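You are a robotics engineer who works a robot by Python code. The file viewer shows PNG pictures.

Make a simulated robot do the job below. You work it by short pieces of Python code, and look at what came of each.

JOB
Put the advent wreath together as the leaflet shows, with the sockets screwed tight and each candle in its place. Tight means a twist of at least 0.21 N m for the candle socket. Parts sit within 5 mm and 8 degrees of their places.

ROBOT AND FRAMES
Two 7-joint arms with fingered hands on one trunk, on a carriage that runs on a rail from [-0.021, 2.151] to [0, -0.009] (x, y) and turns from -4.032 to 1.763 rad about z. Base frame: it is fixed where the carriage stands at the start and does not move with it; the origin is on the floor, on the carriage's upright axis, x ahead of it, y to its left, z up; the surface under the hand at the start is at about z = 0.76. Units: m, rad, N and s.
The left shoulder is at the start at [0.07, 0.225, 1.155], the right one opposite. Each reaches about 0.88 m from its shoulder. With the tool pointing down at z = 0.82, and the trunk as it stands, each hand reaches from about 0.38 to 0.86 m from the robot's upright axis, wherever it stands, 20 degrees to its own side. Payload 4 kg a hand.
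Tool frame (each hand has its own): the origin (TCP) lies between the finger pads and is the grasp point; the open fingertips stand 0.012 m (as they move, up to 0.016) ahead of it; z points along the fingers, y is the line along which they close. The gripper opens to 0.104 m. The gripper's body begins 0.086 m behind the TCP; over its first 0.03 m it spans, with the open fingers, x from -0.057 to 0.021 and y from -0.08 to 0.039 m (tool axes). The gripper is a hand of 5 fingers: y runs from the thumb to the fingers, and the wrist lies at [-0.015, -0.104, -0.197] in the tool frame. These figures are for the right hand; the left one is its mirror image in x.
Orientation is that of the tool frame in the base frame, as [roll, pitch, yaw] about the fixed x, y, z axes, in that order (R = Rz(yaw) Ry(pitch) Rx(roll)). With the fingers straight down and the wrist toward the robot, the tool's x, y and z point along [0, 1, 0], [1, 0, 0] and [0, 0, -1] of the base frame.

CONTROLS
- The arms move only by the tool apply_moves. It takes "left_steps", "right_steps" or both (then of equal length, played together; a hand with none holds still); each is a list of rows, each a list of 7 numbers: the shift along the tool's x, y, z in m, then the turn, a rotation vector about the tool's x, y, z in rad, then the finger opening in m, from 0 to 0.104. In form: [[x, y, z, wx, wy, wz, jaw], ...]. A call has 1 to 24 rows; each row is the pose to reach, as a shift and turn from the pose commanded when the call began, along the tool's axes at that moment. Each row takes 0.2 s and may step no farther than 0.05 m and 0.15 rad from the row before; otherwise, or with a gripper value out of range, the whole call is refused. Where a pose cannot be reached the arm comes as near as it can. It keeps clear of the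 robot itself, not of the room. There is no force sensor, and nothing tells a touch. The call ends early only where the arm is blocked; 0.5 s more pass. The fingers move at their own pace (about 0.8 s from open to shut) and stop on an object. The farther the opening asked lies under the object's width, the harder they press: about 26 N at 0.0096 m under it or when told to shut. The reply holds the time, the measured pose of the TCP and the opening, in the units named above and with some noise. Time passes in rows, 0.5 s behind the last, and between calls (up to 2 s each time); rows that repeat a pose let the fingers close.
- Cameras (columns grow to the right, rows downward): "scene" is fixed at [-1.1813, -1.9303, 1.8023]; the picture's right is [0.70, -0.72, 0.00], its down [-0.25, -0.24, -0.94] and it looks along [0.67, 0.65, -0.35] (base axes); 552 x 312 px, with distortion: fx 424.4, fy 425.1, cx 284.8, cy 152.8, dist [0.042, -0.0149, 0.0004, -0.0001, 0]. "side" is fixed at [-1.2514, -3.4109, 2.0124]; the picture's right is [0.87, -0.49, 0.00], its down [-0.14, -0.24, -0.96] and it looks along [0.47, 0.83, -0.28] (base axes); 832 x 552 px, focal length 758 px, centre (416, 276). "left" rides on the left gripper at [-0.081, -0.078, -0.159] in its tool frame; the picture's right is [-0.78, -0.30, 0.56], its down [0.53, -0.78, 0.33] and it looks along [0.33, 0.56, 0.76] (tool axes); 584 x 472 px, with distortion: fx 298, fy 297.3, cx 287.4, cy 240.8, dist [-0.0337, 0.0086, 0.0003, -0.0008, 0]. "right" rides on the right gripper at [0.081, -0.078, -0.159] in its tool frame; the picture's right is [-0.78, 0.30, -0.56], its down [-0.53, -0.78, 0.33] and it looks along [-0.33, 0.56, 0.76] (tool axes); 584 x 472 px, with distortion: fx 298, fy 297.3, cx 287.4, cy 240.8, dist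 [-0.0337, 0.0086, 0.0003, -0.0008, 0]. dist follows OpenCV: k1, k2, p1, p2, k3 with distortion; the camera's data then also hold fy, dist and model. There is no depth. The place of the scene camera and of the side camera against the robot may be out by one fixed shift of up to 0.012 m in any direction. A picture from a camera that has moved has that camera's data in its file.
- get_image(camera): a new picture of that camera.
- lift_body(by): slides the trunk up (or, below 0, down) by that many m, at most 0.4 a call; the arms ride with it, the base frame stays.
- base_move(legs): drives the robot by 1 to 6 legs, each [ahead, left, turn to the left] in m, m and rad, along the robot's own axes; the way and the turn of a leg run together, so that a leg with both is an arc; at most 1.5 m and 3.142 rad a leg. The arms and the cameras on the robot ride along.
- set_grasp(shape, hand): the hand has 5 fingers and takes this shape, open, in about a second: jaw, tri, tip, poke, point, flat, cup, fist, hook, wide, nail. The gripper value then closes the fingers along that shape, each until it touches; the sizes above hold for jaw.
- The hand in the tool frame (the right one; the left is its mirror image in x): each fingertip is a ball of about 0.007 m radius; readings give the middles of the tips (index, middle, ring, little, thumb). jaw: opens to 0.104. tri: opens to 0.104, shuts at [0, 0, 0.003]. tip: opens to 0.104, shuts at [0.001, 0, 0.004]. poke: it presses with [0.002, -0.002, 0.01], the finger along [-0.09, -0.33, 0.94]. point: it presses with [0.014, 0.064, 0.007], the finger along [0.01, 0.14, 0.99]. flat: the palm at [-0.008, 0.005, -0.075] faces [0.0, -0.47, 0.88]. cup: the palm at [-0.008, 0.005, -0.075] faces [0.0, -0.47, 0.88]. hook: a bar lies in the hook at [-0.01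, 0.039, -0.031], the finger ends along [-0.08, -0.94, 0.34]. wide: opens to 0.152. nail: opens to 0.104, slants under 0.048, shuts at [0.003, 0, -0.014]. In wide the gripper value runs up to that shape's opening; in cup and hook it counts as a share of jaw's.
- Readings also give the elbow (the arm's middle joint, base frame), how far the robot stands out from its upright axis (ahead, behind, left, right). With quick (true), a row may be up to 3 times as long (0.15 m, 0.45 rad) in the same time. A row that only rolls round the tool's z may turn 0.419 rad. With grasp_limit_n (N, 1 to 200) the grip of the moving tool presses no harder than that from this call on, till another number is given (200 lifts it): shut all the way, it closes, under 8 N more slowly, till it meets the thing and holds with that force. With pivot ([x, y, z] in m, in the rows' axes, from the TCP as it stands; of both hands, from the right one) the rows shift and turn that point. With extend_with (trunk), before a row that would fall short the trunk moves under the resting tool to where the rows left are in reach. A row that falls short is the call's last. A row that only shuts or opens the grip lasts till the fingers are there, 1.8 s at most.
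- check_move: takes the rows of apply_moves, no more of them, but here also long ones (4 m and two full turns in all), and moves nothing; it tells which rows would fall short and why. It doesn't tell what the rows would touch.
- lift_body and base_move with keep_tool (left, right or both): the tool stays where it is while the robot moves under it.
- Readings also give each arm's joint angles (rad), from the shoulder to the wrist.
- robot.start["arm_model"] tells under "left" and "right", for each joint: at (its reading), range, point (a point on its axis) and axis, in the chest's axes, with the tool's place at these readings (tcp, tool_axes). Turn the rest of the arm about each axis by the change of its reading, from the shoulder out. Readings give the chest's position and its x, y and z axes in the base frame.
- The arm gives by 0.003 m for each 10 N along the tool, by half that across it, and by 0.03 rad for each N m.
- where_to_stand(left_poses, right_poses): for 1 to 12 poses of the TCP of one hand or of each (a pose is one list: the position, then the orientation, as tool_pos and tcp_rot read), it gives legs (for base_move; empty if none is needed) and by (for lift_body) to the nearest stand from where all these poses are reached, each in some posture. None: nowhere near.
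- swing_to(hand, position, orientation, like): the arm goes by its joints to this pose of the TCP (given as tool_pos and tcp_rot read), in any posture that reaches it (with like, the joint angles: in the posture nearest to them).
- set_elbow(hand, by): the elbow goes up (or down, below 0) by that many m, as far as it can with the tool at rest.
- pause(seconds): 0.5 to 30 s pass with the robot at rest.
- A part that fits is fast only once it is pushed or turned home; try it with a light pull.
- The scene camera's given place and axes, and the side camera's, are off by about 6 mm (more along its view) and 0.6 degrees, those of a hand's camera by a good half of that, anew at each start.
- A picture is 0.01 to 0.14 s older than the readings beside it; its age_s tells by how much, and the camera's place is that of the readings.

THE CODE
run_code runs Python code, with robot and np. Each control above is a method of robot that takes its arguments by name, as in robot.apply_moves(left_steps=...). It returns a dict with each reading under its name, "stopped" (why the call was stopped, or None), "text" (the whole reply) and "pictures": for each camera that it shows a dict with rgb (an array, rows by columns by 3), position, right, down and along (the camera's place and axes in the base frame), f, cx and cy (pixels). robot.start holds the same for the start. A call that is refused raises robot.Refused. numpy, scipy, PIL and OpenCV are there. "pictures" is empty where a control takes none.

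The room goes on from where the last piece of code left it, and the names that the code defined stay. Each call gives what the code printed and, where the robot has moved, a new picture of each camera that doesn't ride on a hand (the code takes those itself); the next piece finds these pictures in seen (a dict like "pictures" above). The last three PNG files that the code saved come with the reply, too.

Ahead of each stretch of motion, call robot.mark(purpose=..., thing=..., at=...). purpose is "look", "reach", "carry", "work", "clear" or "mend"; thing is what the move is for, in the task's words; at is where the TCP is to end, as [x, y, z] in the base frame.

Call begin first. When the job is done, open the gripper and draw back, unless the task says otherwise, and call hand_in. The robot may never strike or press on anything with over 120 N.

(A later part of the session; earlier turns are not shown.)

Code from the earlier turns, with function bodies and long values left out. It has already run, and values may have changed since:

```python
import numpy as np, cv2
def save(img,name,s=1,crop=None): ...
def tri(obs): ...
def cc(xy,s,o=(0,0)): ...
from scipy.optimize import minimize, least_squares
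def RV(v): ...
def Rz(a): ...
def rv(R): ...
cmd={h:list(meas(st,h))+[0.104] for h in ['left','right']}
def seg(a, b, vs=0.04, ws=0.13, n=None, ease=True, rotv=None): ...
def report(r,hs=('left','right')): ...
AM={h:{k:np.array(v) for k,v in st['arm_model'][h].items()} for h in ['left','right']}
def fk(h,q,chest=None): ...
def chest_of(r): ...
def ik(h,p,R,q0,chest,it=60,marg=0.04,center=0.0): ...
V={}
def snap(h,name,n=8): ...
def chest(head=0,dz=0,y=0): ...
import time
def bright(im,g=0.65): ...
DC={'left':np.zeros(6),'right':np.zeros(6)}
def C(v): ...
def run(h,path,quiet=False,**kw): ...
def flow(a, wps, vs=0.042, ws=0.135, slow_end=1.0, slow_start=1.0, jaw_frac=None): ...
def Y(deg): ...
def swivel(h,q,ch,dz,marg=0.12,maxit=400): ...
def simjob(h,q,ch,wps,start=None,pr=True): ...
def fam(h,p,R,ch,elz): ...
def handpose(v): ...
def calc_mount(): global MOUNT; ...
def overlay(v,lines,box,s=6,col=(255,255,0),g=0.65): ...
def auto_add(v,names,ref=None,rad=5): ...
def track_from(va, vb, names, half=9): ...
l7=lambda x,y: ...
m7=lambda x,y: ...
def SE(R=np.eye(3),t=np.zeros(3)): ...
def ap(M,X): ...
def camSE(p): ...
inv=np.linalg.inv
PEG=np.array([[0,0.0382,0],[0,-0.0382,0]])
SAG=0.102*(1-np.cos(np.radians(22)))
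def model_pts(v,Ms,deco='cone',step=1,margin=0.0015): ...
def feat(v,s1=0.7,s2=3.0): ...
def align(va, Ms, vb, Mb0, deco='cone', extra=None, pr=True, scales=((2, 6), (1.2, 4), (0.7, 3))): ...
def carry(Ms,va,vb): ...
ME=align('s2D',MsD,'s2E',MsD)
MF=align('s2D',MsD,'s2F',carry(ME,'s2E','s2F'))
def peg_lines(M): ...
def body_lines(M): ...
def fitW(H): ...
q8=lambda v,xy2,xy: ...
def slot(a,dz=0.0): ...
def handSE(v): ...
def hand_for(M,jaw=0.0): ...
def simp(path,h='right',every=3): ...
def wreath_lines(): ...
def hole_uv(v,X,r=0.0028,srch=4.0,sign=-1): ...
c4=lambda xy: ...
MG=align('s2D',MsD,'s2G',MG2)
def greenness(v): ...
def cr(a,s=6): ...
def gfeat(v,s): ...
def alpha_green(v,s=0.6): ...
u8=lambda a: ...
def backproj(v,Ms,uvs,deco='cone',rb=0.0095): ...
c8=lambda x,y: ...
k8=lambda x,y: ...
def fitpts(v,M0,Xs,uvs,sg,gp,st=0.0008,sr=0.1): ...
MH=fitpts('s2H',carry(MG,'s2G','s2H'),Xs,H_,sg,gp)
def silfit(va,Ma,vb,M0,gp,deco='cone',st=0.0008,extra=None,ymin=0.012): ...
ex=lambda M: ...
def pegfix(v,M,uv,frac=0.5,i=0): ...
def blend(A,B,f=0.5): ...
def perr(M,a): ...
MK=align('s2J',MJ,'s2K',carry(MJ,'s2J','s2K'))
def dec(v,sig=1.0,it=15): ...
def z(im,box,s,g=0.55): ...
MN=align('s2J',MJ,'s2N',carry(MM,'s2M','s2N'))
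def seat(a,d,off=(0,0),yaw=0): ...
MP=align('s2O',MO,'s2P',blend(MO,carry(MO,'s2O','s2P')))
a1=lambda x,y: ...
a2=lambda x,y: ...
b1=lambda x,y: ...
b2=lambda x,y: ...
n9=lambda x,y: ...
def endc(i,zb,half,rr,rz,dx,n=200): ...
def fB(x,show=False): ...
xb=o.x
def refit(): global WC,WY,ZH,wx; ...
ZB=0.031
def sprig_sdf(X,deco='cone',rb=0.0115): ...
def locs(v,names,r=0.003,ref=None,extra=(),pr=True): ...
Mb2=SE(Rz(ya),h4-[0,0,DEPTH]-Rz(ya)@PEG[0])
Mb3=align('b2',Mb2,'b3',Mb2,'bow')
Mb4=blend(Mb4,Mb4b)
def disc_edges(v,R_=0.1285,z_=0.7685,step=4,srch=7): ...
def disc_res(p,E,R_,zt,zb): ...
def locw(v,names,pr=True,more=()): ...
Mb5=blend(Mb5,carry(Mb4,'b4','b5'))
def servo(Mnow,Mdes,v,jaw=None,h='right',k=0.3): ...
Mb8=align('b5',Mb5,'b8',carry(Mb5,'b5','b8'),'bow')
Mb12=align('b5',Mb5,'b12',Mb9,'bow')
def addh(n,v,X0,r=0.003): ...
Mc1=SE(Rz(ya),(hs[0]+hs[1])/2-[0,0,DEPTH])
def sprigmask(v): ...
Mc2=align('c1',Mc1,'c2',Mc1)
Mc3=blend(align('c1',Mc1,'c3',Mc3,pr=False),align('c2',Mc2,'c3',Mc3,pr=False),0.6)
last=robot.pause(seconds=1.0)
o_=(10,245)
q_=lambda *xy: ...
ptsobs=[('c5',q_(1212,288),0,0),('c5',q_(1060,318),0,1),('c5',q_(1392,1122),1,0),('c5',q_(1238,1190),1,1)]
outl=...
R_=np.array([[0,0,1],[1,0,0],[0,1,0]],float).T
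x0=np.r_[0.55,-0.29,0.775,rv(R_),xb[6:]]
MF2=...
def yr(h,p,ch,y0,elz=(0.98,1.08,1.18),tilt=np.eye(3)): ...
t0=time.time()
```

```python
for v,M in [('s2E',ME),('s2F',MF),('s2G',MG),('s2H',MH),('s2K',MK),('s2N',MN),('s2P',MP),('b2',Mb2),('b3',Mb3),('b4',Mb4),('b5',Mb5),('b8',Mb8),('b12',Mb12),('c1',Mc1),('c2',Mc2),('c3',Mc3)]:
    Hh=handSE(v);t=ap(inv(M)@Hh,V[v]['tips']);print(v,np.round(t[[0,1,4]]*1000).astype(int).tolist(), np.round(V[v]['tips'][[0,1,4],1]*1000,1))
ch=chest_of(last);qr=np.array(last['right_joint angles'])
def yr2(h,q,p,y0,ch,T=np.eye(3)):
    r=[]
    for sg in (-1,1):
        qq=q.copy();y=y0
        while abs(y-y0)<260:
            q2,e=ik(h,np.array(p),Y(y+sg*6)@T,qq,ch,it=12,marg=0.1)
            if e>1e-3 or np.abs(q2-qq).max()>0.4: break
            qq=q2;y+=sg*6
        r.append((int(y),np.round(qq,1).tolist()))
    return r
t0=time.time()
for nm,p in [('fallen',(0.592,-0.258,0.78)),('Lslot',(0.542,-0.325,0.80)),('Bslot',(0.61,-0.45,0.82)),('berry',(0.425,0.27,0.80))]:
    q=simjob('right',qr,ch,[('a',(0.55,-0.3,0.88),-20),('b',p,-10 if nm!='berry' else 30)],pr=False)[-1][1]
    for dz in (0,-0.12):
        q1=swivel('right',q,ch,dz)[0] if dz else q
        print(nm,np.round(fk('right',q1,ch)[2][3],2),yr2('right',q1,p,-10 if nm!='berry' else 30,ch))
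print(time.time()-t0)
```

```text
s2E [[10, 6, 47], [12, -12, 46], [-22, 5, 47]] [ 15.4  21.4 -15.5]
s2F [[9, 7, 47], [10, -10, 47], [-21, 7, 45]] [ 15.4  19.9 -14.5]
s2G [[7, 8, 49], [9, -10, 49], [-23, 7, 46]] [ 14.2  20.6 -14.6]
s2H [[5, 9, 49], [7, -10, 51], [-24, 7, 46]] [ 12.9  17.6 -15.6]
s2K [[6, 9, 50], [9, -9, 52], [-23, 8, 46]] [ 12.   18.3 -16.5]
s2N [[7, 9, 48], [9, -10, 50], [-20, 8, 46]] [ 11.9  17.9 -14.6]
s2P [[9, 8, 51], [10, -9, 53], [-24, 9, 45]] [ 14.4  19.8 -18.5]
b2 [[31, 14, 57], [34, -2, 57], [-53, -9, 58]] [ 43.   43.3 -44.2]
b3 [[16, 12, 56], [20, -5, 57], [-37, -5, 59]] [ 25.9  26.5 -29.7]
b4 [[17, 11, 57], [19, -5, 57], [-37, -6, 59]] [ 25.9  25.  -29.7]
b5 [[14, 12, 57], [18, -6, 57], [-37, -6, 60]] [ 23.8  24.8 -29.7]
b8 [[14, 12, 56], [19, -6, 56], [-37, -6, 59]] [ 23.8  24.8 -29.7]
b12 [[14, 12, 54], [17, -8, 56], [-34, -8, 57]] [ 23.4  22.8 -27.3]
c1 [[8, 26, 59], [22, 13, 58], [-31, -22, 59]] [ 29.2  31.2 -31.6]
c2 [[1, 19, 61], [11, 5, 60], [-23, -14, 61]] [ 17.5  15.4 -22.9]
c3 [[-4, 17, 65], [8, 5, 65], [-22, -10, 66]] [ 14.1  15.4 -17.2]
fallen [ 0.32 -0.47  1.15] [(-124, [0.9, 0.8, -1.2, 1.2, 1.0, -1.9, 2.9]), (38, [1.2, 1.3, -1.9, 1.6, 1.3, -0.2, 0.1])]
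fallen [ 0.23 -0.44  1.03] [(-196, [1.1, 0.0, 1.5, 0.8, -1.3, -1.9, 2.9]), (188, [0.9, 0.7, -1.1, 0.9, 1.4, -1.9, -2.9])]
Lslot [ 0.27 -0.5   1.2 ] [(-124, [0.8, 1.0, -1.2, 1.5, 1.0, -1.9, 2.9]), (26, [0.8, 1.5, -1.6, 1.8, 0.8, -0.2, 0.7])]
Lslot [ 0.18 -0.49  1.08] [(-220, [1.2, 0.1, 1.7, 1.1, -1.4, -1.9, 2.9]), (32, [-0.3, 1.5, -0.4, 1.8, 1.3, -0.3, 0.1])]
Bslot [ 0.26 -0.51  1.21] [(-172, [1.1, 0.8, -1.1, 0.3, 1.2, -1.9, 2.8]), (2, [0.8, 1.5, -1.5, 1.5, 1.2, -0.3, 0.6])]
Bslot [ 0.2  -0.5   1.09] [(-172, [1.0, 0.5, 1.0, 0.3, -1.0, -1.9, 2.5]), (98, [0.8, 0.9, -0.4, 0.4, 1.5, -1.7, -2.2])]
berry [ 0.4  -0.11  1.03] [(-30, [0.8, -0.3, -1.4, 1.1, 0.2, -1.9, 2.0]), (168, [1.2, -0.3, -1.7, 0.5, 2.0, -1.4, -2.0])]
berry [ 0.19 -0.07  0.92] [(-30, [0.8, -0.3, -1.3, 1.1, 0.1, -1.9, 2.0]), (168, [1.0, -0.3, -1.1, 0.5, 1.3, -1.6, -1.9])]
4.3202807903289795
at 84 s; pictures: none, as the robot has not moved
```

```python
def fcon(x):
    M=SE(RV(x[3:6]),x[:3]);c=ap(M,[[-SAG,0,ZB],[-SAG,0,0.0565]])
    e=fB(np.r_[x[:6],xb[6:]]);e[8:]*=0.15
    return np.r_[e[:-1]/0.5,(c[:,2]-0.7755)/0.0015,M[2,1]/0.03]
o=least_squares(fcon,x0[:6],x_scale=1e-3);MF2=SE(RV(o.x[3:]),o.x[:3]);print(np.round(MF2,4),np.round(o.fun,1))
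def tube(t):
    return np.array([0.102*(1-np.cos(t))-SAG,0.102*np.sin(t),ZB]),np.array([np.cos(t),-np.sin(t),0]),np.array([np.sin(t),np.cos(t),0])
def frame(p,y,z):
    y=np.array(y,float);z=np.array(z,float);return SE(np.c_[np.cross(y,z),y,z],np.array(p,float))
ez=np.array([0,0,1.])
c_,n_,t_=tube(0.24);G1=frame(c_+np.array([-0.000,0,0]),ez,-np.array([np.cos(0.1),-np.sin(0.1),0]))
c_,n_,t_=tube(-0.36);GL=frame(c_,-n_,t_)
def G2f(lean=8,y0=0.005):
    a=np.radians(lean);return frame([-SAG,y0,ZB],[-np.cos(a),0,np.sin(a)],[-np.sin(a),0,-np.cos(a)])
G2=G2f()
def pr_(M): return (M[:3,3].copy(),M[:3,:3].copy())
def Mup(p,psi):  # upright sprig, tube middle at p, right-hand yaw psi (thumb on the concave side)
    R=Rz(np.radians(psi+180));return SE(R,np.array(p)-R@[-SAG,0,ZB])
def roll(M,deg): # about tube chord axis through the left grip
    c=tube(-0.36)[0];return M@SE(np.eye(3),c)@SE(RV(np.array([0,np.radians(deg),0])))@SE(np.eye(3),-c)
ql=np.array(last['left_joint angles'])
print(np.round(roll(Mup((0.55,-0.1,0.92),20),-90),2))
for ez_ in (-0.2,-0.28):
    q1=swivel('right',qr,ch,ez_);print('elbow',q1)
    Mh=Mup((0.55,-0.10,0.90),25)
    simjob('right',q1[0],ch,[('a',(0.57,-0.28,0.87),0),('pre',*pr_(SE(t=np.array([0,0,0.06]))@MF2@G1)),('pick',*pr_(MF2@G1)),('up',*pr_(SE(t=np.array([0,0,0.06]))@MF2@G1)),('ho',*pr_(roll(Mh,-90)@G1)),('g2',*pr_(Mh@G2)),('over',*pr_(slot(90,0.06)@G2)),('in',*pr_(slot(90,-0.013)@G2))])
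for P_,psi in [((0.55,-0.2,0.90),25),((0.55,-0.10,0.90),25),((0.55,-0.10,0.90),45),((0.55,-0.03,0.90),25)]:
    Mh=Mup(P_,psi);print(P_,psi)
    A=roll(Mh,-90)@GL
    simjob('left',ql,ch,[('pre',*pr_(A@SE(t=np.array([0,0,-0.07])))),('grip',*pr_(A)),('45',*pr_(roll(Mh,-45)@GL)),('up',*pr_(Mh@GL))])
```

```text
[[ 0.0138  0.9255  0.3785  0.5603]
 [ 0.0486 -0.3787  0.9242 -0.2779]
 [ 0.9987  0.0056 -0.0502  0.7853]
 [ 0.      0.      0.      1.    ]] [-1.   0.1  0.7 -0.4 -0.6  1.3  1.  -0.8  0.1  0.5  0.4  0.4  0.6  0.7  0.7  0.7  0.2 -0.1  0.1  0.3  0.2  0.5  0.7  1.1  0.6 -0.3  0.2]
[[-0.    0.34  0.94  0.51]
 [-0.   -0.94  0.34 -0.11]
 [ 1.    0.    0.    0.92]
 [ 0.    0.    0.    1.  ]]
elbow (array([ 0.0617,  0.8878, -0.1922,  1.962 ,  0.2575, -1.8861,  1.6691]), array([ 0.2432, -0.4327,  1.0194]))
    a [-0.21  1.25 -0.12  2.02  0.61 -0.99  0.97] elbow [ 0.23 -0.5   1.12] err 0.0000 marg 0.20
    pre [ 0.22  1.2  -0.46  1.61  1.58 -0.87 -0.88] elbow [ 0.27 -0.48  1.11] err 0.0001 marg 0.52
    pick [ 0.21  1.09 -0.5   1.49  1.55 -0.82 -0.99] elbow [ 0.27 -0.46  1.08] err 0.0000 marg 0.96
    up [ 0.22  1.2  -0.46  1.61  1.57 -0.87 -0.88] elbow [ 0.27 -0.48  1.11] err 0.0000 marg 0.90
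    ho [ 0.3   0.97 -0.52  2.13  0.55 -1.27  0.62] elbow [ 0.29 -0.43  1.05] err 0.0002 marg 0.38
    g2 [ 0.18  0.98 -0.46  2.17  0.48 -1.09  0.7 ] elbow [ 0.27 -0.44  1.04] err 0.0000 marg 0.34
    over [-0.03  1.53 -0.49  1.53  2.5  -0.82 -1.6 ] elbow [ 0.25 -0.51  1.21] err 0.0003 marg 0.36
    in [ 0.02  1.32 -0.51  1.38  2.33 -0.86 -1.63] elbow [ 0.25 -0.5   1.14] err 0.0000 marg 0.46
elbow (array([ 0.0617,  0.8878, -0.1922,  1.962 ,  0.2575, -1.8861,  1.6691]), array([ 0.2432, -0.4327,  1.0194]))
    a [-0.21  1.25 -0.12  2.02  0.61 -0.99  0.97] elbow [ 0.23 -0.5   1.12] err 0.0000 marg 0.20
    pre [ 0.22  1.2  -0.46  1.61  1.58 -0.87 -0.88] elbow [ 0.27 -0.48  1.11] err 0.0001 marg 0.52
    pick [ 0.21  1.09 -0.5   1.49  1.55 -0.82 -0.99] elbow [ 0.27 -0.46  1.08] err 0.0000 marg 0.96
    up [ 0.22  1.2  -0.46  1.61  1.57 -0.87 -0.88] elbow [ 0.27 -0.48  1.11] err 0.0000 marg 0.90
    ho [ 0.3   0.97 -0.52  2.13  0.55 -1.27  0.62] elbow [ 0.29 -0.43  1.05] err 0.0002 marg 0.38
    g2 [ 0.18  0.98 -0.46  2.17  0.48 -1.09  0.7 ] elbow [ 0.27 -0.44  1.04] err 0.0000 marg 0.34
    over [-0.03  1.53 -0.49  1.53  2.5  -0.82 -1.6 ] elbow [ 0.25 -0.51  1.21] err 0.0003 marg 0.36
    in [ 0.02  1.32 -0.51  1.38  2.33 -0.86 -1.63] elbow [ 0.25 -0.5   1.14] err 0.0000 marg 0.46
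(0.55, -0.2, 0.9) 25
    pre [ 0.48 -0.28 -0.8   1.55  0.45 -1.57  2.69] elbow [0.19 0.18 0.96] err 0.0000 marg 0.12
    grip [ 0.73 -0.28 -1.09  1.26  0.69 -1.27  2.88] elbow [0.25 0.2  1.  ] err 0.0037 marg 0.12
    45 [ 0.48 -0.28 -1.25  1.4  -0.26 -1.11  2.88] elbow [0.18 0.18 0.95] err 0.0033 marg 0.12
    up [ 0.16 -0.28 -1.1   1.32 -1.34 -0.67  2.88] elbow [0.09 0.15 0.92] err 0.0519 marg 0.12
(0.55, -0.1, 0.9) 25
    pre [ 0.45 -0.12 -0.65  1.71  0.56 -1.67  2.57] elbow [0.17 0.23 0.94] err 0.0000 marg 0.21
    grip [ 0.49 -0.24 -0.71  1.48  0.49 -1.53  2.57] elbow [0.19 0.2  0.95] err 0.0000 marg 0.16
    45 [ 0.36 -0.08 -1.05  1.66 -0.19 -1.09  2.63] elbow [0.14 0.23 0.92] err 0.0000 marg 0.19
    up [ 0.06 -0.11 -0.94  1.46 -1.33 -0.51  2.88] elbow [0.05 0.2  0.9 ] err 0.0658 marg 0.12
(0.55, -0.1, 0.9) 45
    pre [ 0.25 -0.22 -0.73  1.87  0.18 -1.66  2.88] elbow [0.12 0.18 0.92] err 0.0000 marg 0.12
    grip [ 0.34 -0.28 -0.76  1.61  0.2  -1.48  2.88] elbow [0.15 0.17 0.94] err 0.0146 marg 0.12
    45 [ 0.2  -0.28 -1.04  1.57 -0.64 -1.25  2.88] elbow [0.1  0.15 0.92] err 0.0113 marg 0.12
    up [ 0.03 -0.28 -1.02  1.41 -1.5  -0.93  2.88] elbow [0.05 0.14 0.91] err 0.0564 marg 0.12
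(0.55, -0.03, 0.9) 25
    pre [ 0.46  0.02 -0.56  1.76  0.69 -1.69  2.51] elbow [0.16 0.28 0.94] err 0.0000 marg 0.23
    grip [ 0.5  -0.1  -0.65  1.57  0.6  -1.57  2.51] elbow [0.18 0.25 0.95] err 0.0000 marg 0.30
    45 [ 0.32  0.06 -0.93  1.78 -0.07 -1.06  2.51] elbow [0.11 0.27 0.92] err 0.0000 marg 0.33
    up [-0.16 -0.28 -0.49  1.56 -1.64 -0.05  2.88] elbow [-0.    0.13  0.91] err 0.0142 marg 0.12
at 84 s; pictures: none, as the robot has not moved
```

```python
def GLf(side=1,beta=0,t=-0.36):
    c_,n_,t_=tube(t);b=np.radians(beta);return frame(c_,-side*n_,t_*np.cos(b)-ez*np.sin(b))
def simq(h,q,ch,Ms,start=None):
    a=start or [*fk(h,q,ch)[:2],0];lo,hi=AM[h]['range'].T;E=0;mg=9;dq=0;qs=[];els=[]
    for M in Ms:
        b=[*pr_(M),0]
        for s in seg(a,b,vs=0.06,ws=0.2,ease=False):
            q2,e=ik(h,s[0],s[1],q,ch,it=8,marg=0.1);E=max(E,e);dq+=np.abs(q2-q).max();q=q2;mg=min(mg,np.minimum(q-lo,hi-q).min())
            if E>0.02: return E,mg,dq,qs,els
        a=b;qs.append(q);els.append(fk(h,q,ch)[2][3])
    return E,mg,dq,qs,els
print(np.round(fk('left',ql,ch)[2],3),np.round(fk('left',ql,ch)[3],2))
t0=time.time();res=[]
for P_ in [(0.55,-0.12,0.92),(0.54,-0.02,0.92)]:
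  for psi in (0,25,50,70):
    Mh=Mup(P_,psi)
    for side in (1,-1):
      for beta in (0,30):
        for r0,r1 in [(-90,0),(-70,-20)]:
            G=GLf(side,beta);A=roll(Mh,r0)@G
            E,mg,dq,qs,els=simq('left',ql,ch,[A@SE(t=np.array([0,0,-0.07])),A,roll(Mh,(r0+r1)/2)@G,roll(Mh,r1)@G])
            if E<0.002: res.append((P_,psi,side,beta,r0,r1,round(mg,2),round(dq,1),np.round(qs[1],1).tolist(),np.round(qs[-1],1).tolist(),np.round(els[-1],2).tolist()))
for r in res: print(r)
print(time.time()-t0)
```

```text
[[ 0.021  0.17   1.235]
 [ 0.     0.237  1.235]
 [-0.005  0.33   1.194]
 [ 0.003  0.551  1.104]
 [ 0.1    0.558  1.14 ]
 [ 0.297  0.534  1.229]
 [ 0.329  0.525  1.185]] [[ 0.3  -0.95  0.  ]
 [ 0.83  0.26  0.49]
 [ 0.05 -0.91  0.4 ]
 [ 0.35 -0.36 -0.87]
 [-0.91  0.11 -0.41]
 [-0.16 -0.98  0.1 ]
 [-0.58  0.17  0.8 ]]
((0.55, -0.12, 0.92), 0, 1, 0, -90, 0, np.float64(0.13), np.float64(4.0), [0.7, -0.3, -0.7, 1.2, 0.8, -1.6, 2.1], [0.3, -0.0, -0.9, 1.4, -0.1, -0.0, 1.8], [0.11, 0.24, 0.91])
((0.55, -0.12, 0.92), 0, 1, 0, -70, -20, np.float64(0.21), np.float64(3.2), [0.6, -0.2, -0.8, 1.4, 0.6, -1.4, 2.1], [0.3, -0.0, -0.9, 1.6, 0.2, -0.5, 1.8], [0.12, 0.25, 0.92])
((0.55, -0.12, 0.92), 0, 1, 30, -70, -20, np.float64(0.1), np.float64(3.0), [1.0, -0.3, -0.9, 0.9, 1.0, -1.6, 1.6], [0.7, -0.0, -1.1, 1.6, 0.4, -1.0, 1.8], [0.22, 0.28, 0.98])
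((0.55, -0.12, 0.92), 25, 1, 0, -70, -20, np.float64(0.13), np.float64(3.8), [0.4, -0.3, -0.8, 1.6, 0.1, -1.4, 2.5], [0.3, -0.1, -1.1, 1.6, -0.8, -0.9, 2.7], [0.11, 0.21, 0.91])
((0.55, -0.12, 0.92), 25, 1, 30, -90, 0, np.float64(0.1), np.float64(3.9), [0.8, -0.3, -0.7, 1.0, 1.0, -1.6, 2.2], [0.7, -0.1, -1.5, 1.6, -0.4, -1.3, 2.5], [0.23, 0.26, 0.98])
((0.55, -0.12, 0.92), 25, 1, 30, -70, -20, np.float64(0.14), np.float64(3.2), [0.7, -0.3, -0.8, 1.3, 0.7, -1.6, 2.2], [0.6, -0.1, -1.2, 1.6, -0.1, -1.3, 2.3], [0.21, 0.24, 0.97])
((0.55, -0.12, 0.92), 25, -1, 0, -70, -20, np.float64(0.18), np.float64(3.0), [0.4, -0.2, -0.6, 1.1, 2.0, -1.0, -2.2], [0.4, -0.1, -0.6, 1.2, 1.8, -1.1, -2.8], [0.16, 0.23, 0.93])
((0.55, -0.12, 0.92), 25, -1, 30, -70, -20, np.float64(0.11), np.float64(2.6), [0.8, -0.3, -0.6, 0.5, 2.0, -1.4, -2.0], [0.7, -0.1, -0.8, 1.1, 1.6, -1.2, -2.2], [0.23, 0.25, 0.98])
((0.55, -0.12, 0.92), 50, 1, 30, -70, -20, np.float64(0.1), np.float64(3.7), [0.5, -0.3, -0.8, 1.5, 0.4, -1.6, 2.6], [0.7, -0.3, -1.4, 1.5, -0.2, -1.7, 2.8], [0.23, 0.18, 0.99])
((0.55, -0.12, 0.92), 50, -1, 0, -90, 0, np.float64(0.25), np.float64(2.6), [0.4, 0.0, -1.1, 1.4, 0.7, 0.3, -0.3], [0.6, 0.1, -1.3, 1.5, 0.0, 0.0, -1.0], [0.18, 0.32, 0.96])
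((0.55, -0.12, 0.92), 50, -1, 0, -70, -20, np.float64(0.22), np.float64(2.4), [0.4, 0.1, -1.2, 1.4, 0.6, 0.3, -0.5], [0.6, 0.1, -1.3, 1.5, 0.2, 0.1, -0.9], [0.17, 0.31, 0.95])
((0.55, -0.12, 0.92), 50, -1, 30, -90, 0, np.float64(0.16), np.float64(3.1), [0.3, -0.2, -0.5, 1.1, 2.0, -1.0, -1.7], [0.5, -0.0, -1.0, 1.6, 0.8, -0.8, -1.6], [0.18, 0.27, 0.95])
((0.55, -0.12, 0.92), 50, -1, 30, -70, -20, np.float64(0.26), np.float64(2.6), [0.4, -0.1, -0.6, 1.2, 1.9, -0.9, -1.8], [0.5, 0.0, -1.0, 1.5, 1.2, -0.7, -1.6], [0.18, 0.28, 0.95])
((0.55, -0.12, 0.92), 70, -1, 0, -90, 0, np.float64(0.1), np.float64(3.6), [-0.1, -0.3, -0.8, 1.4, 0.1, 0.3, -0.4], [0.2, -0.1, -1.0, 1.5, -0.5, -0.2, -1.0], [0.08, 0.2, 0.91])
((0.55, -0.12, 0.92), 70, -1, 0, -70, -20, np.float64(0.1), np.float64(3.1), [-0.1, -0.3, -0.7, 1.4, -0.3, 0.3, -0.3], [0.1, -0.2, -0.9, 1.5, -0.6, -0.0, -0.6], [0.06, 0.18, 0.9])
((0.55, -0.12, 0.92), 70, -1, 30, -90, 0, np.float64(0.23), np.float64(3.9), [0.7, 0.1, -1.5, 1.3, 1.1, 0.6, -0.2], [0.3, -0.2, -1.0, 1.7, 0.1, -0.8, -1.1], [0.13, 0.2, 0.92])
((0.55, -0.12, 0.92), 70, -1, 30, -70, -20, np.float64(0.27), np.float64(2.7), [0.6, 0.1, -1.4, 1.5, 1.0, 0.2, -0.5], [0.4, -0.1, -1.0, 1.7, 0.3, -0.6, -0.9], [0.14, 0.24, 0.92])
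((0.54, -0.02, 0.92), 0, 1, 0, -90, 0, np.float64(0.16), np.float64(4.0), [0.7, -0.1, -0.7, 1.3, 0.9, -1.7, 2.1], [0.3, 0.2, -0.9, 1.6, 0.5, -0.0, 1.5], [0.09, 0.33, 0.92])
((0.54, -0.02, 0.92), 0, 1, 0, -70, -20, np.float64(0.38), np.float64(3.2), [0.6, 0.0, -0.7, 1.6, 0.8, -1.4, 2.0], [0.3, 0.2, -0.8, 1.7, 0.5, -0.5, 1.6], [0.09, 0.31, 0.92])
((0.54, -0.02, 0.92), 0, 1, 30, -70, -20, np.float64(0.16), np.float64(2.6), [0.9, -0.1, -0.7, 1.1, 1.0, -1.7, 1.6], [0.5, 0.2, -0.9, 1.7, 0.5, -1.1, 1.5], [0.17, 0.33, 0.95])
((0.54, -0.02, 0.92), 25, 1, 0, -90, 0, np.float64(0.1), np.float64(4.9), [0.5, -0.1, -0.7, 1.7, 0.6, -1.6, 2.6], [0.0, 0.0, -0.8, 1.6, -1.3, -0.4, 2.9], [0.03, 0.23, 0.9])
((0.54, -0.02, 0.92), 25, 1, 0, -70, -20, np.float64(0.35), np.float64(3.7), [0.4, -0.1, -0.7, 1.8, 0.3, -1.5, 2.4], [0.2, 0.1, -0.9, 1.8, -0.6, -0.7, 2.5], [0.06, 0.26, 0.9])
((0.54, -0.02, 0.92), 25, 1, 30, -90, 0, np.float64(0.1), np.float64(3.9), [0.8, -0.1, -0.7, 1.2, 1.1, -1.7, 2.1], [0.6, 0.2, -1.3, 1.8, -0.4, -1.2, 2.4], [0.17, 0.34, 0.96])
((0.54, -0.02, 0.92), 25, 1, 30, -70, -20, np.float64(0.18), np.float64(3.1), [0.7, -0.0, -0.7, 1.5, 0.8, -1.7, 2.1], [0.5, 0.1, -1.1, 1.9, 0.0, -1.3, 2.2], [0.17, 0.31, 0.95])
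((0.54, -0.02, 0.92), 25, -1, 0, -70, -20, np.float64(0.23), np.float64(2.8), [0.3, -0.0, -0.4, 1.2, 2.0, -1.1, -2.1], [0.4, 0.0, -0.5, 1.3, 1.8, -1.2, -2.8], [0.14, 0.27, 0.93])
((0.54, -0.02, 0.92), 25, -1, 30, -90, 0, np.float64(0.24), np.float64(2.7), [0.7, -0.2, -0.4, 0.5, 2.1, -1.6, -1.7], [0.6, 0.1, -0.7, 1.5, 1.5, -1.3, -2.3], [0.19, 0.32, 0.96])
((0.54, -0.02, 0.92), 25, -1, 30, -70, -20, np.float64(0.3), np.float64(2.4), [0.7, -0.1, -0.5, 0.7, 2.0, -1.6, -1.9], [0.6, 0.0, -0.7, 1.3, 1.7, -1.4, -2.2], [0.2, 0.3, 0.97])
((0.54, -0.02, 0.92), 50, 1, 0, -70, -20, np.float64(0.1), np.float64(4.1), [0.2, -0.2, -0.8, 1.8, -0.2, -1.5, 2.8], [0.1, -0.2, -1.0, 1.6, -1.1, -1.1, 2.9], [0.06, 0.18, 0.9])
((0.54, -0.02, 0.92), 50, 1, 30, -90, 0, np.float64(0.14), np.float64(4.2), [0.5, -0.1, -0.6, 1.6, 0.8, -1.7, 2.6], [0.7, -0.0, -1.6, 1.7, -0.5, -1.8, 2.8], [0.22, 0.27, 0.98])
((0.54, -0.02, 0.92), 50, 1, 30, -70, -20, np.float64(0.16), np.float64(3.6), [0.5, -0.1, -0.7, 1.7, 0.5, -1.7, 2.5], [0.6, -0.0, -1.3, 1.8, -0.3, -1.7, 2.6], [0.2, 0.26, 0.96])
((0.54, -0.02, 0.92), 50, -1, 0, -90, 0, np.float64(0.3), np.float64(3.0), [0.6, 0.4, -1.4, 1.6, 1.0, 0.5, -0.4], [0.7, 0.4, -1.4, 1.7, 0.4, 0.1, -1.3], [0.16, 0.41, 0.99])
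((0.54, -0.02, 0.92), 50, -1, 0, -70, -20, np.float64(0.26), np.float64(2.6), [0.7, 0.4, -1.4, 1.6, 1.0, 0.5, -0.6], [0.7, 0.4, -1.4, 1.6, 0.7, 0.3, -1.1], [0.16, 0.41, 0.99])
((0.54, -0.02, 0.92), 50, -1, 30, -90, 0, np.float64(0.32), np.float64(2.7), [0.3, -0.1, -0.4, 1.2, 2.0, -1.1, -1.6], [0.4, 0.2, -0.8, 1.8, 1.0, -0.9, -1.8], [0.13, 0.32, 0.93])
((0.54, -0.02, 0.92), 50, -1, 30, -70, -20, np.float64(0.41), np.float64(2.3), [0.3, 0.0, -0.5, 1.3, 1.9, -1.0, -1.7], [0.4, 0.2, -0.8, 1.7, 1.3, -0.9, -1.8], [0.14, 0.32, 0.93])
((0.54, -0.02, 0.92), 70, 1, 30, -70, -20, np.float64(0.1), np.float64(3.9), [0.4, -0.2, -0.8, 1.8, 0.2, -1.7, 2.8], [0.5, -0.3, -1.3, 1.5, -0.5, -1.9, 2.8], [0.19, 0.19, 0.96])
((0.54, -0.02, 0.92), 70, -1, 0, -90, 0, np.float64(0.16), np.float64(2.8), [-0.1, -0.1, -0.7, 1.6, -0.0, 0.2, -0.1], [0.3, 0.2, -1.1, 1.8, -0.6, -0.2, -0.7], [0.08, 0.31, 0.91])
((0.54, -0.02, 0.92), 70, -1, 0, -70, -20, np.float64(0.14), np.float64(2.5), [-0.0, -0.0, -0.7, 1.6, -0.2, 0.2, -0.2], [0.1, 0.1, -0.9, 1.7, -0.5, -0.0, -0.6], [0.05, 0.28, 0.9])
((0.54, -0.02, 0.92), 70, -1, 30, -90, 0, np.float64(0.3), np.float64(3.9), [0.1, -0.1, -0.4, 1.5, 2.0, -0.7, -1.8], [0.3, 0.1, -0.9, 1.9, 0.3, -0.8, -1.3], [0.11, 0.27, 0.91])
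((0.54, -0.02, 0.92), 70, -1, 30, -70, -20, np.float64(0.31), np.float64(3.4), [0.2, 0.1, -0.7, 1.6, 1.9, -0.5, -1.8], [0.4, 0.2, -0.9, 1.8, 0.6, -0.6, -1.1], [0.11, 0.31, 0.92])
5.116560459136963
at 84 s; pictures: none, as the robot has not moved
```

```python
Hp=MF2@G1
robot.mark(purpose='mend',thing='fallen pine cone sprig',at=[float(x) for x in Hp[:3,3]])
r=robot.set_elbow(hand='right',by=-0.17);last=r;print(r['text'][:200]);print(r['right_joint angles'],r['right_elbow'] if 'right_elbow' in r else [k for k in r])
r=robot.set_grasp(shape='tip',hand='right');last=r;cmd['right'][2]=0.104;print(r['right_fingertips']);report(r,['right'])
pre=[Hp[:3,3]+[0,0,0.05],Hp[:3,:3],0.046]
path=flow(cmd['right'],[[np.array([0.575,-0.28,0.875]),Y(0),0.06],pre],vs=0.04,ws=0.145)
print(len(path));o=simp(path)
```

```text
time_s: 86.5
left_tool_pos: [0.3921, 0.4894, 1.0308]
left_tcp_rot: [-3.139, -0.002, 1.276]
left_finger_gap: 0.1037
left_shape: jaw
left_fingertips: [[-0.0062, 0.0585, 0.0033], [0.0114, 0.0593, 0.0039]
[0.044, 0.808, -0.122, 1.957, 0.178, -1.901, 1.585] [0.2349, -0.4177, 1.0012]
[[0.0007, 0.0575, 0.0029], [-0.0099, -0.0049, -0.0456], [-0.0248, -0.0073, -0.0594], [-0.0368, -0.0088, -0.0648], [-0.0004, -0.057, 0.0029]]
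right pos [ 0.5448 -0.3225  0.8593] err mm [ 1.1  0.7 -0.3] rot err [ 0.    -0.001  0.004] gap 0.0993 q [0.044, 0.81, -0.124, 1.958, 0.178, -1.901, 1.587]
18
0 [ 0.03  0.82 -0.12  1.97  0.19 -1.87  1.56] [ 0.23 -0.42  1.  ] 0.0002 m 0.13
3 [-0.07  0.94 -0.1   2.04  0.3  -1.59  1.34] [ 0.22 -0.45  1.03] 0.0000 m 0.42
6 [-0.16  1.07 -0.05  2.04  0.48 -1.25  1.05] [ 0.22 -0.48  1.07] 0.0000 m 0.47
9 [-0.2   1.2  -0.08  1.97  0.72 -0.92  0.67] [ 0.22 -0.5   1.11] 0.0000 m 0.55
12 [-0.06  1.28 -0.27  1.83  1.07 -0.7   0.09] [ 0.24 -0.5   1.13] 0.0001 m 0.68
15 [ 0.12  1.21 -0.4   1.67  1.46 -0.78 -0.64] [ 0.26 -0.49  1.11] 0.0001 m 0.84
17 [ 0.19  1.16 -0.42  1.59  1.54 -0.89 -0.9 ] [ 0.27 -0.48  1.1 ] 0.0000 m 0.92
at 87 s; pictures: scene, side
```

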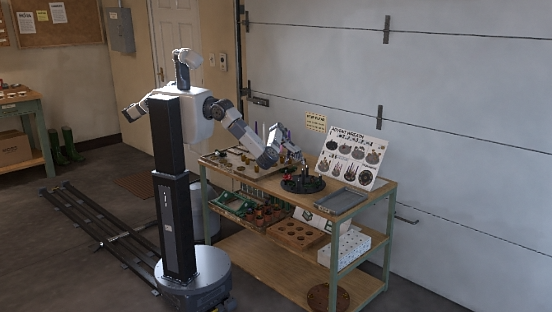

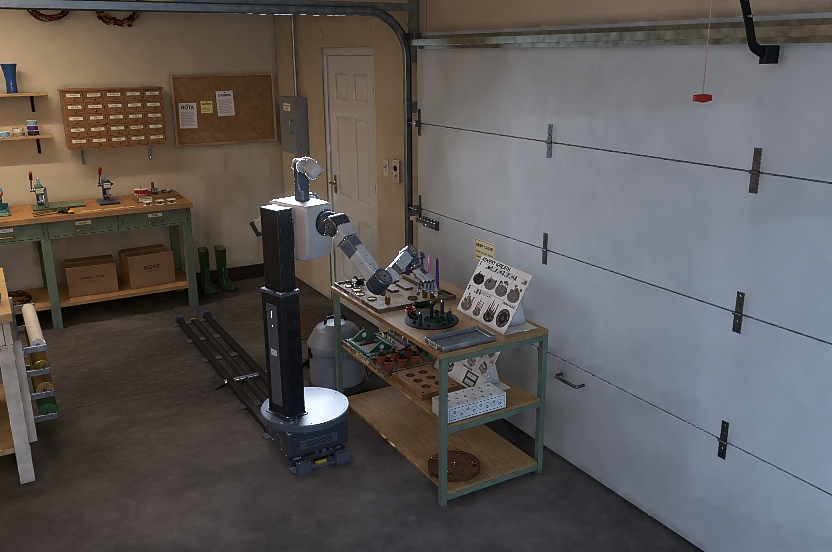

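```python
run('right',path,grasp_limit_n=12)
snap('right','d1')
save(overlay('d1',peg_lines(MF2)+body_lines(MF2)+wreath_lines(),(0,0,584,472),3),'a.png')
```

```text
right pos [ 0.5945 -0.2584  0.8297] err mm [0.1 0.2 0.3] rot err [0.003 0.002 0.003] gap 0.0465 q [0.18, 1.147, -0.394, 1.592, 1.534, -0.908, -0.904]
at 92 s; pictures: scene, side, a.png
```

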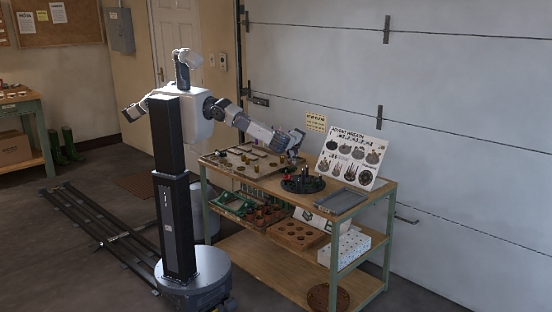

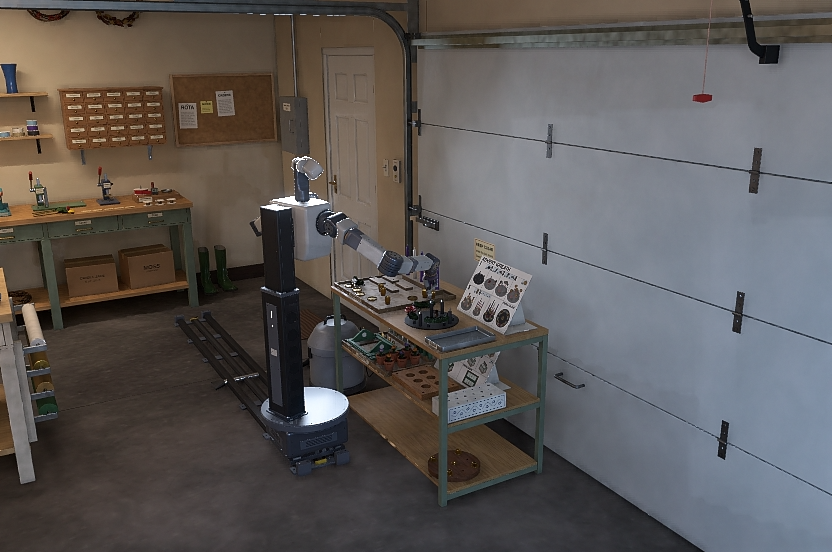

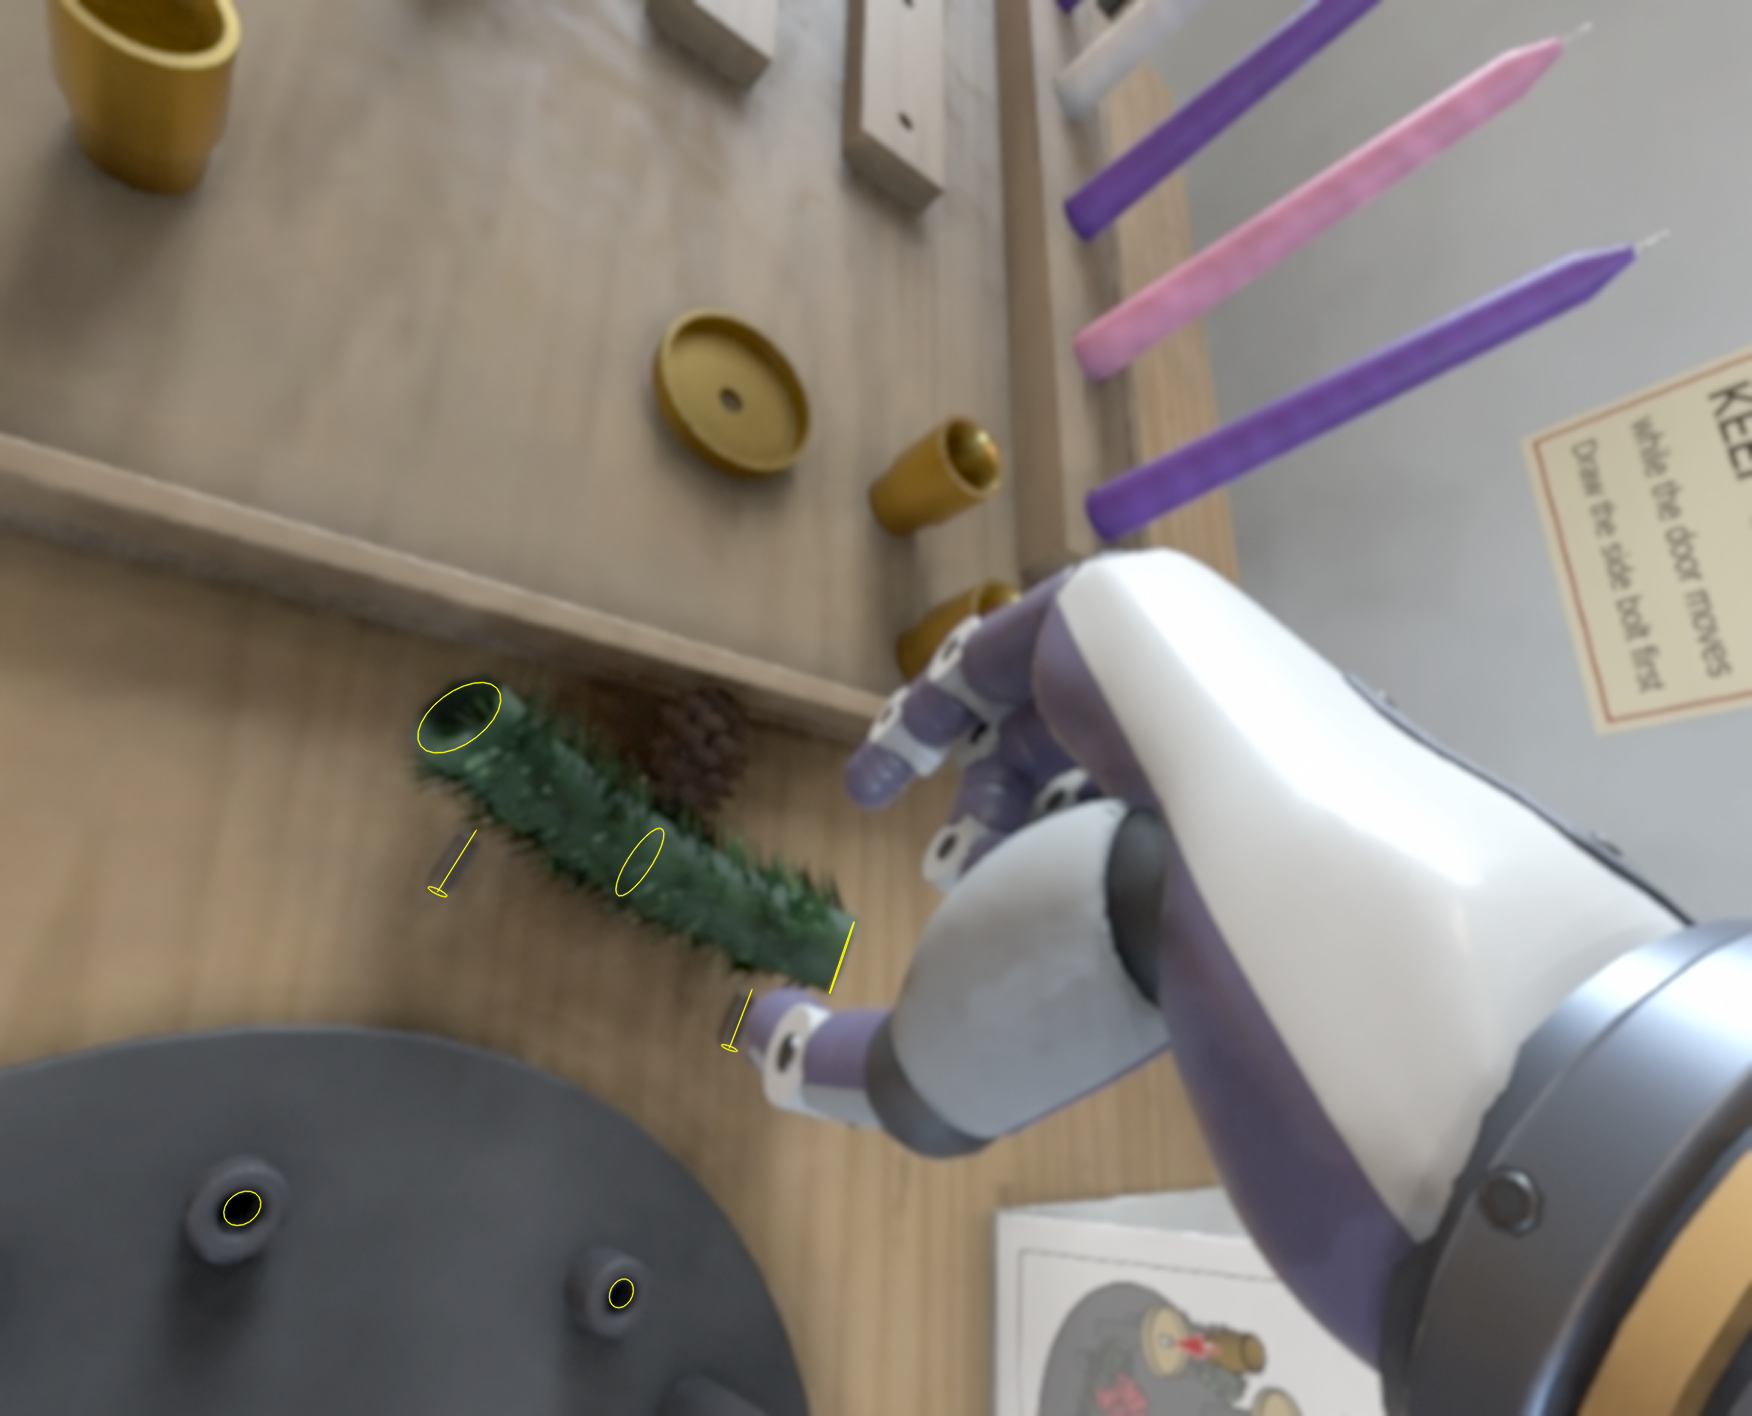

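```python
locw('d1',['L1','L2'])
save(bright(V['d1']['rgb'],0.5),'a.png',10,(130,215,300,365))
```

```text
d1 dv [-0.05  0.16  0.74  1.28 -0.47 -1.63] res [-0.02, -0.18, 0.05, 0.08] edge 17 0.21
at 92 s; pictures: a.png
```

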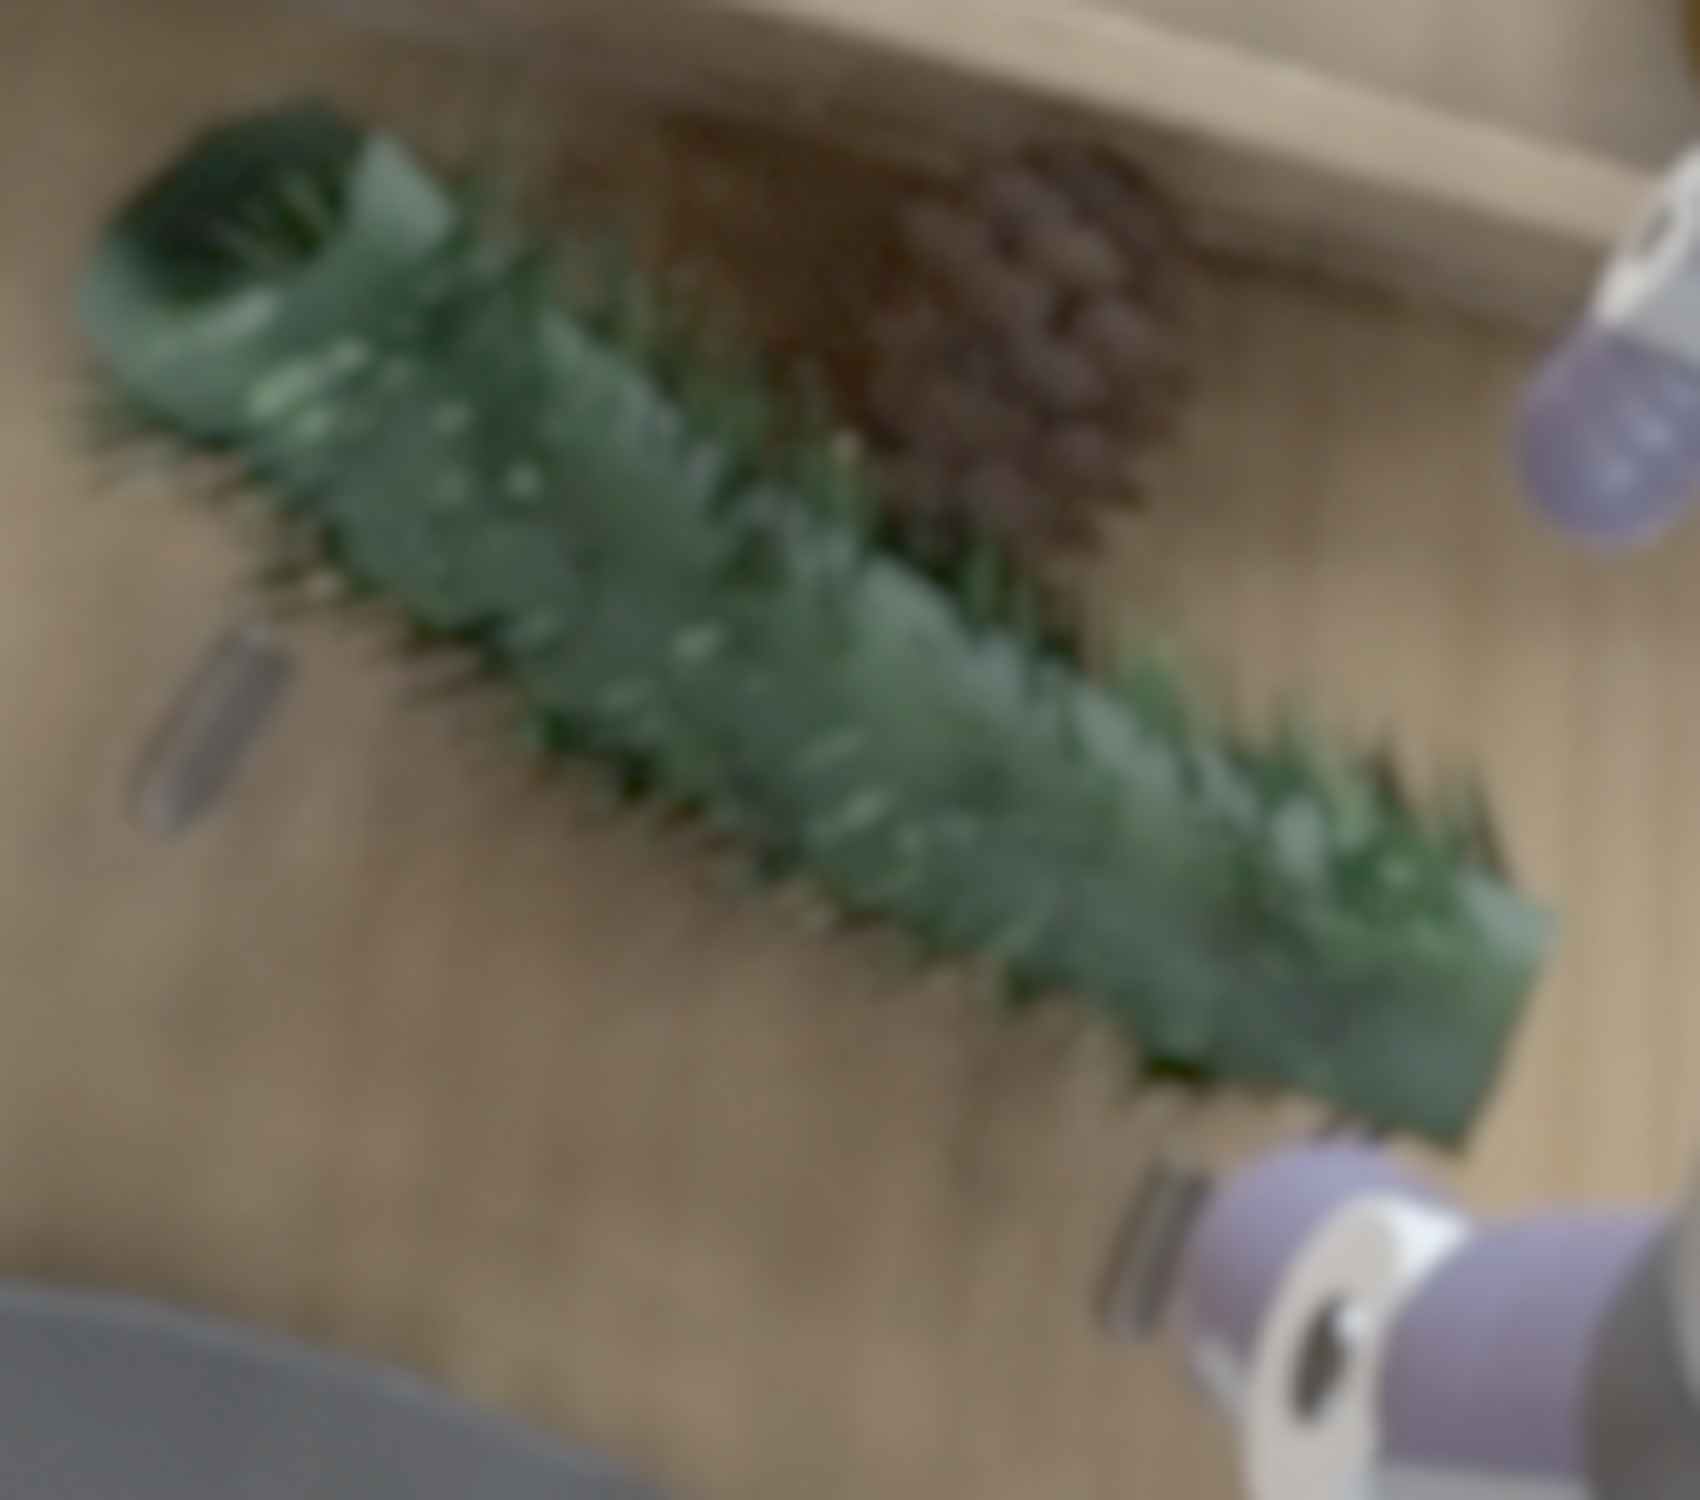

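```python
q2_=lambda *xy:cc(xy,10,(130,215))
obsC=list(ptsobs)+[('d1',q2_(160,815),1,0),('d1',q2_(263,642),1,1),('d1',q2_(1128,1325),0,0),('d1',q2_(1182,1172),0,1)]
for i in (0,1):
    for top in (0,1): print(i,top,tri([(C(v),uv) for v,uv,j,tp_ in obsC if j==i and tp_==top]))
ptsobs=obsC
outl=outl[:2]+[('d1',1,[q2_(78,300),q2_(110,225),q2_(200,140),q2_(300,98),q2_(360,125),q2_(345,215),q2_(260,305),q2_(150,345)]),('d1',0,[q2_(1555,915),q2_(1510,1030),q2_(1462,1150)])]
f=lambda x:np.r_[fB(x)*np.r_[np.ones(16)*2,np.ones(len(fB(x))-16)*0.5],(x[6:]-xb[6:])/(np.array([.002,.002,.03,.002,.002,.003]))]
o=least_squares(f,np.r_[MF2[:3,3],rv(MF2[:3,:3]),xb[6:]],x_scale=1e-3);xF=o.x;Md1=SE(RV(xF[3:6]),xF[:3]);print(np.round(xF,4),np.round(o.fun,1));print(np.round(Md1,4))
print('centre',ap(Md1,[[-SAG,0,ZB],[-SAG,0,0.0565]]))
Hp=Md1@G1;print(Hp[:3,3],cmd['right'][0],np.degrees(rv(Hp[:3,:3]@cmd['right'][1].T)))
print(np.round(ap(inv(Md1)@handSE('d1'),V['d1']['tips'])*1000,1), V['d1']['tips'])
```

```text
0 0 (array([ 0.595 , -0.2914,  0.7871]), [0.0008, 0.0008])
0 1 (array([ 0.6002, -0.2803,  0.7838]), [0.0004, 0.0004])
1 0 (array([ 0.5252, -0.2633,  0.7862]), [0.0004, 0.0004])
1 1 (array([ 0.5296, -0.2514,  0.7843]), [0.0001, 0.0001])
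[ 0.5603 -0.2775  0.786  -1.6059 -1.0734 -1.3976  0.0302  0.0127  0.5716  0.0091  0.0106  0.0021] [-2.   0.6 -0.9  0.8 -0.3  2.2  0.5  0.1 -0.4  0.3  0.   0.4  0.6  3.3  1.1  0.7  0.   0.3  0.1  0.4 -0.2 -0.   0.3  0.7  0.  -0.2  0.3  0.8 -0.2 -0.7  0.
  1.  -0.2 -0.1 -0.1 -0.2  0.1  0.3  0.2  0.5 -0.4  0.1 -0.6  0.5 -0.6  0.   0.5 -1.4 -0.3 -0.8]
[[ 0.0567  0.9263  0.3724  0.5603]
 [ 0.1209 -0.3766  0.9184 -0.2775]
 [ 0.991  -0.0071 -0.1333  0.786 ]
 [ 0.      0.      0.      1.    ]]
centre [[ 0.5714 -0.2499  0.7745]
 [ 0.5809 -0.2265  0.7711]]
[ 0.594  -0.2587  0.7772] [ 0.5944 -0.2586  0.8294] [-4.1526  2.4806  0.1292]
[[ 45.4  24.9  55.4]
 [ 94.   27.7  16.3]
 [102.9  43.8  12.4]
 [111.5  54.8  11.9]
 [ 41.3  24.4  -5.9]] [[ 0.      0.0307  0.0039]
 [-0.0085 -0.0042 -0.0472]
 [-0.0255 -0.0074 -0.0545]
 [-0.0374 -0.0072 -0.0619]
 [ 0.0004 -0.0307  0.0028]]
at 92 s; pictures: none, as the robot has not moved
```

```python
tg=[np.array([0.5940,-0.2587,0.7768]),RV(0.5*rv(Hp[:3,:3]@cmd['right'][1].T))@cmd['right'][1],0.046]
path=seg(cmd['right'],tg,n=4)
path+=[[tg[0],tg[1],0.0]]
run('right',path,grasp_limit_n=12)
snap('right','d2');print(V['d2']['tips'])
locw('d2',['L1','L2'])
save(overlay('d2',peg_lines(Md1)+body_lines(Md1)+wreath_lines(),(60,150,400,440),5),'a.png')
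```

```text
right pos [ 0.5937 -0.2585  0.7768] err mm [-0.3  0.2  0. ] rot err [ 0.001 -0.004  0.001] gap 0.0352 q [0.206, 1.049, -0.456, 1.489, 1.449, -0.888, -0.944]
[[ 0.0002  0.0241  0.0035]
 [-0.0088 -0.0035 -0.0531]
 [-0.0246 -0.007  -0.06  ]
 [-0.0366 -0.0072 -0.0658]
 [ 0.     -0.0244  0.002 ]]
d2 dv [-0.11 -0.4   0.1   0.83 -2.14 -1.57] res [0.75, -0.34, -0.07, 0.01] edge 15 0.45
at 94 s; pictures: scene, side, a.png
```

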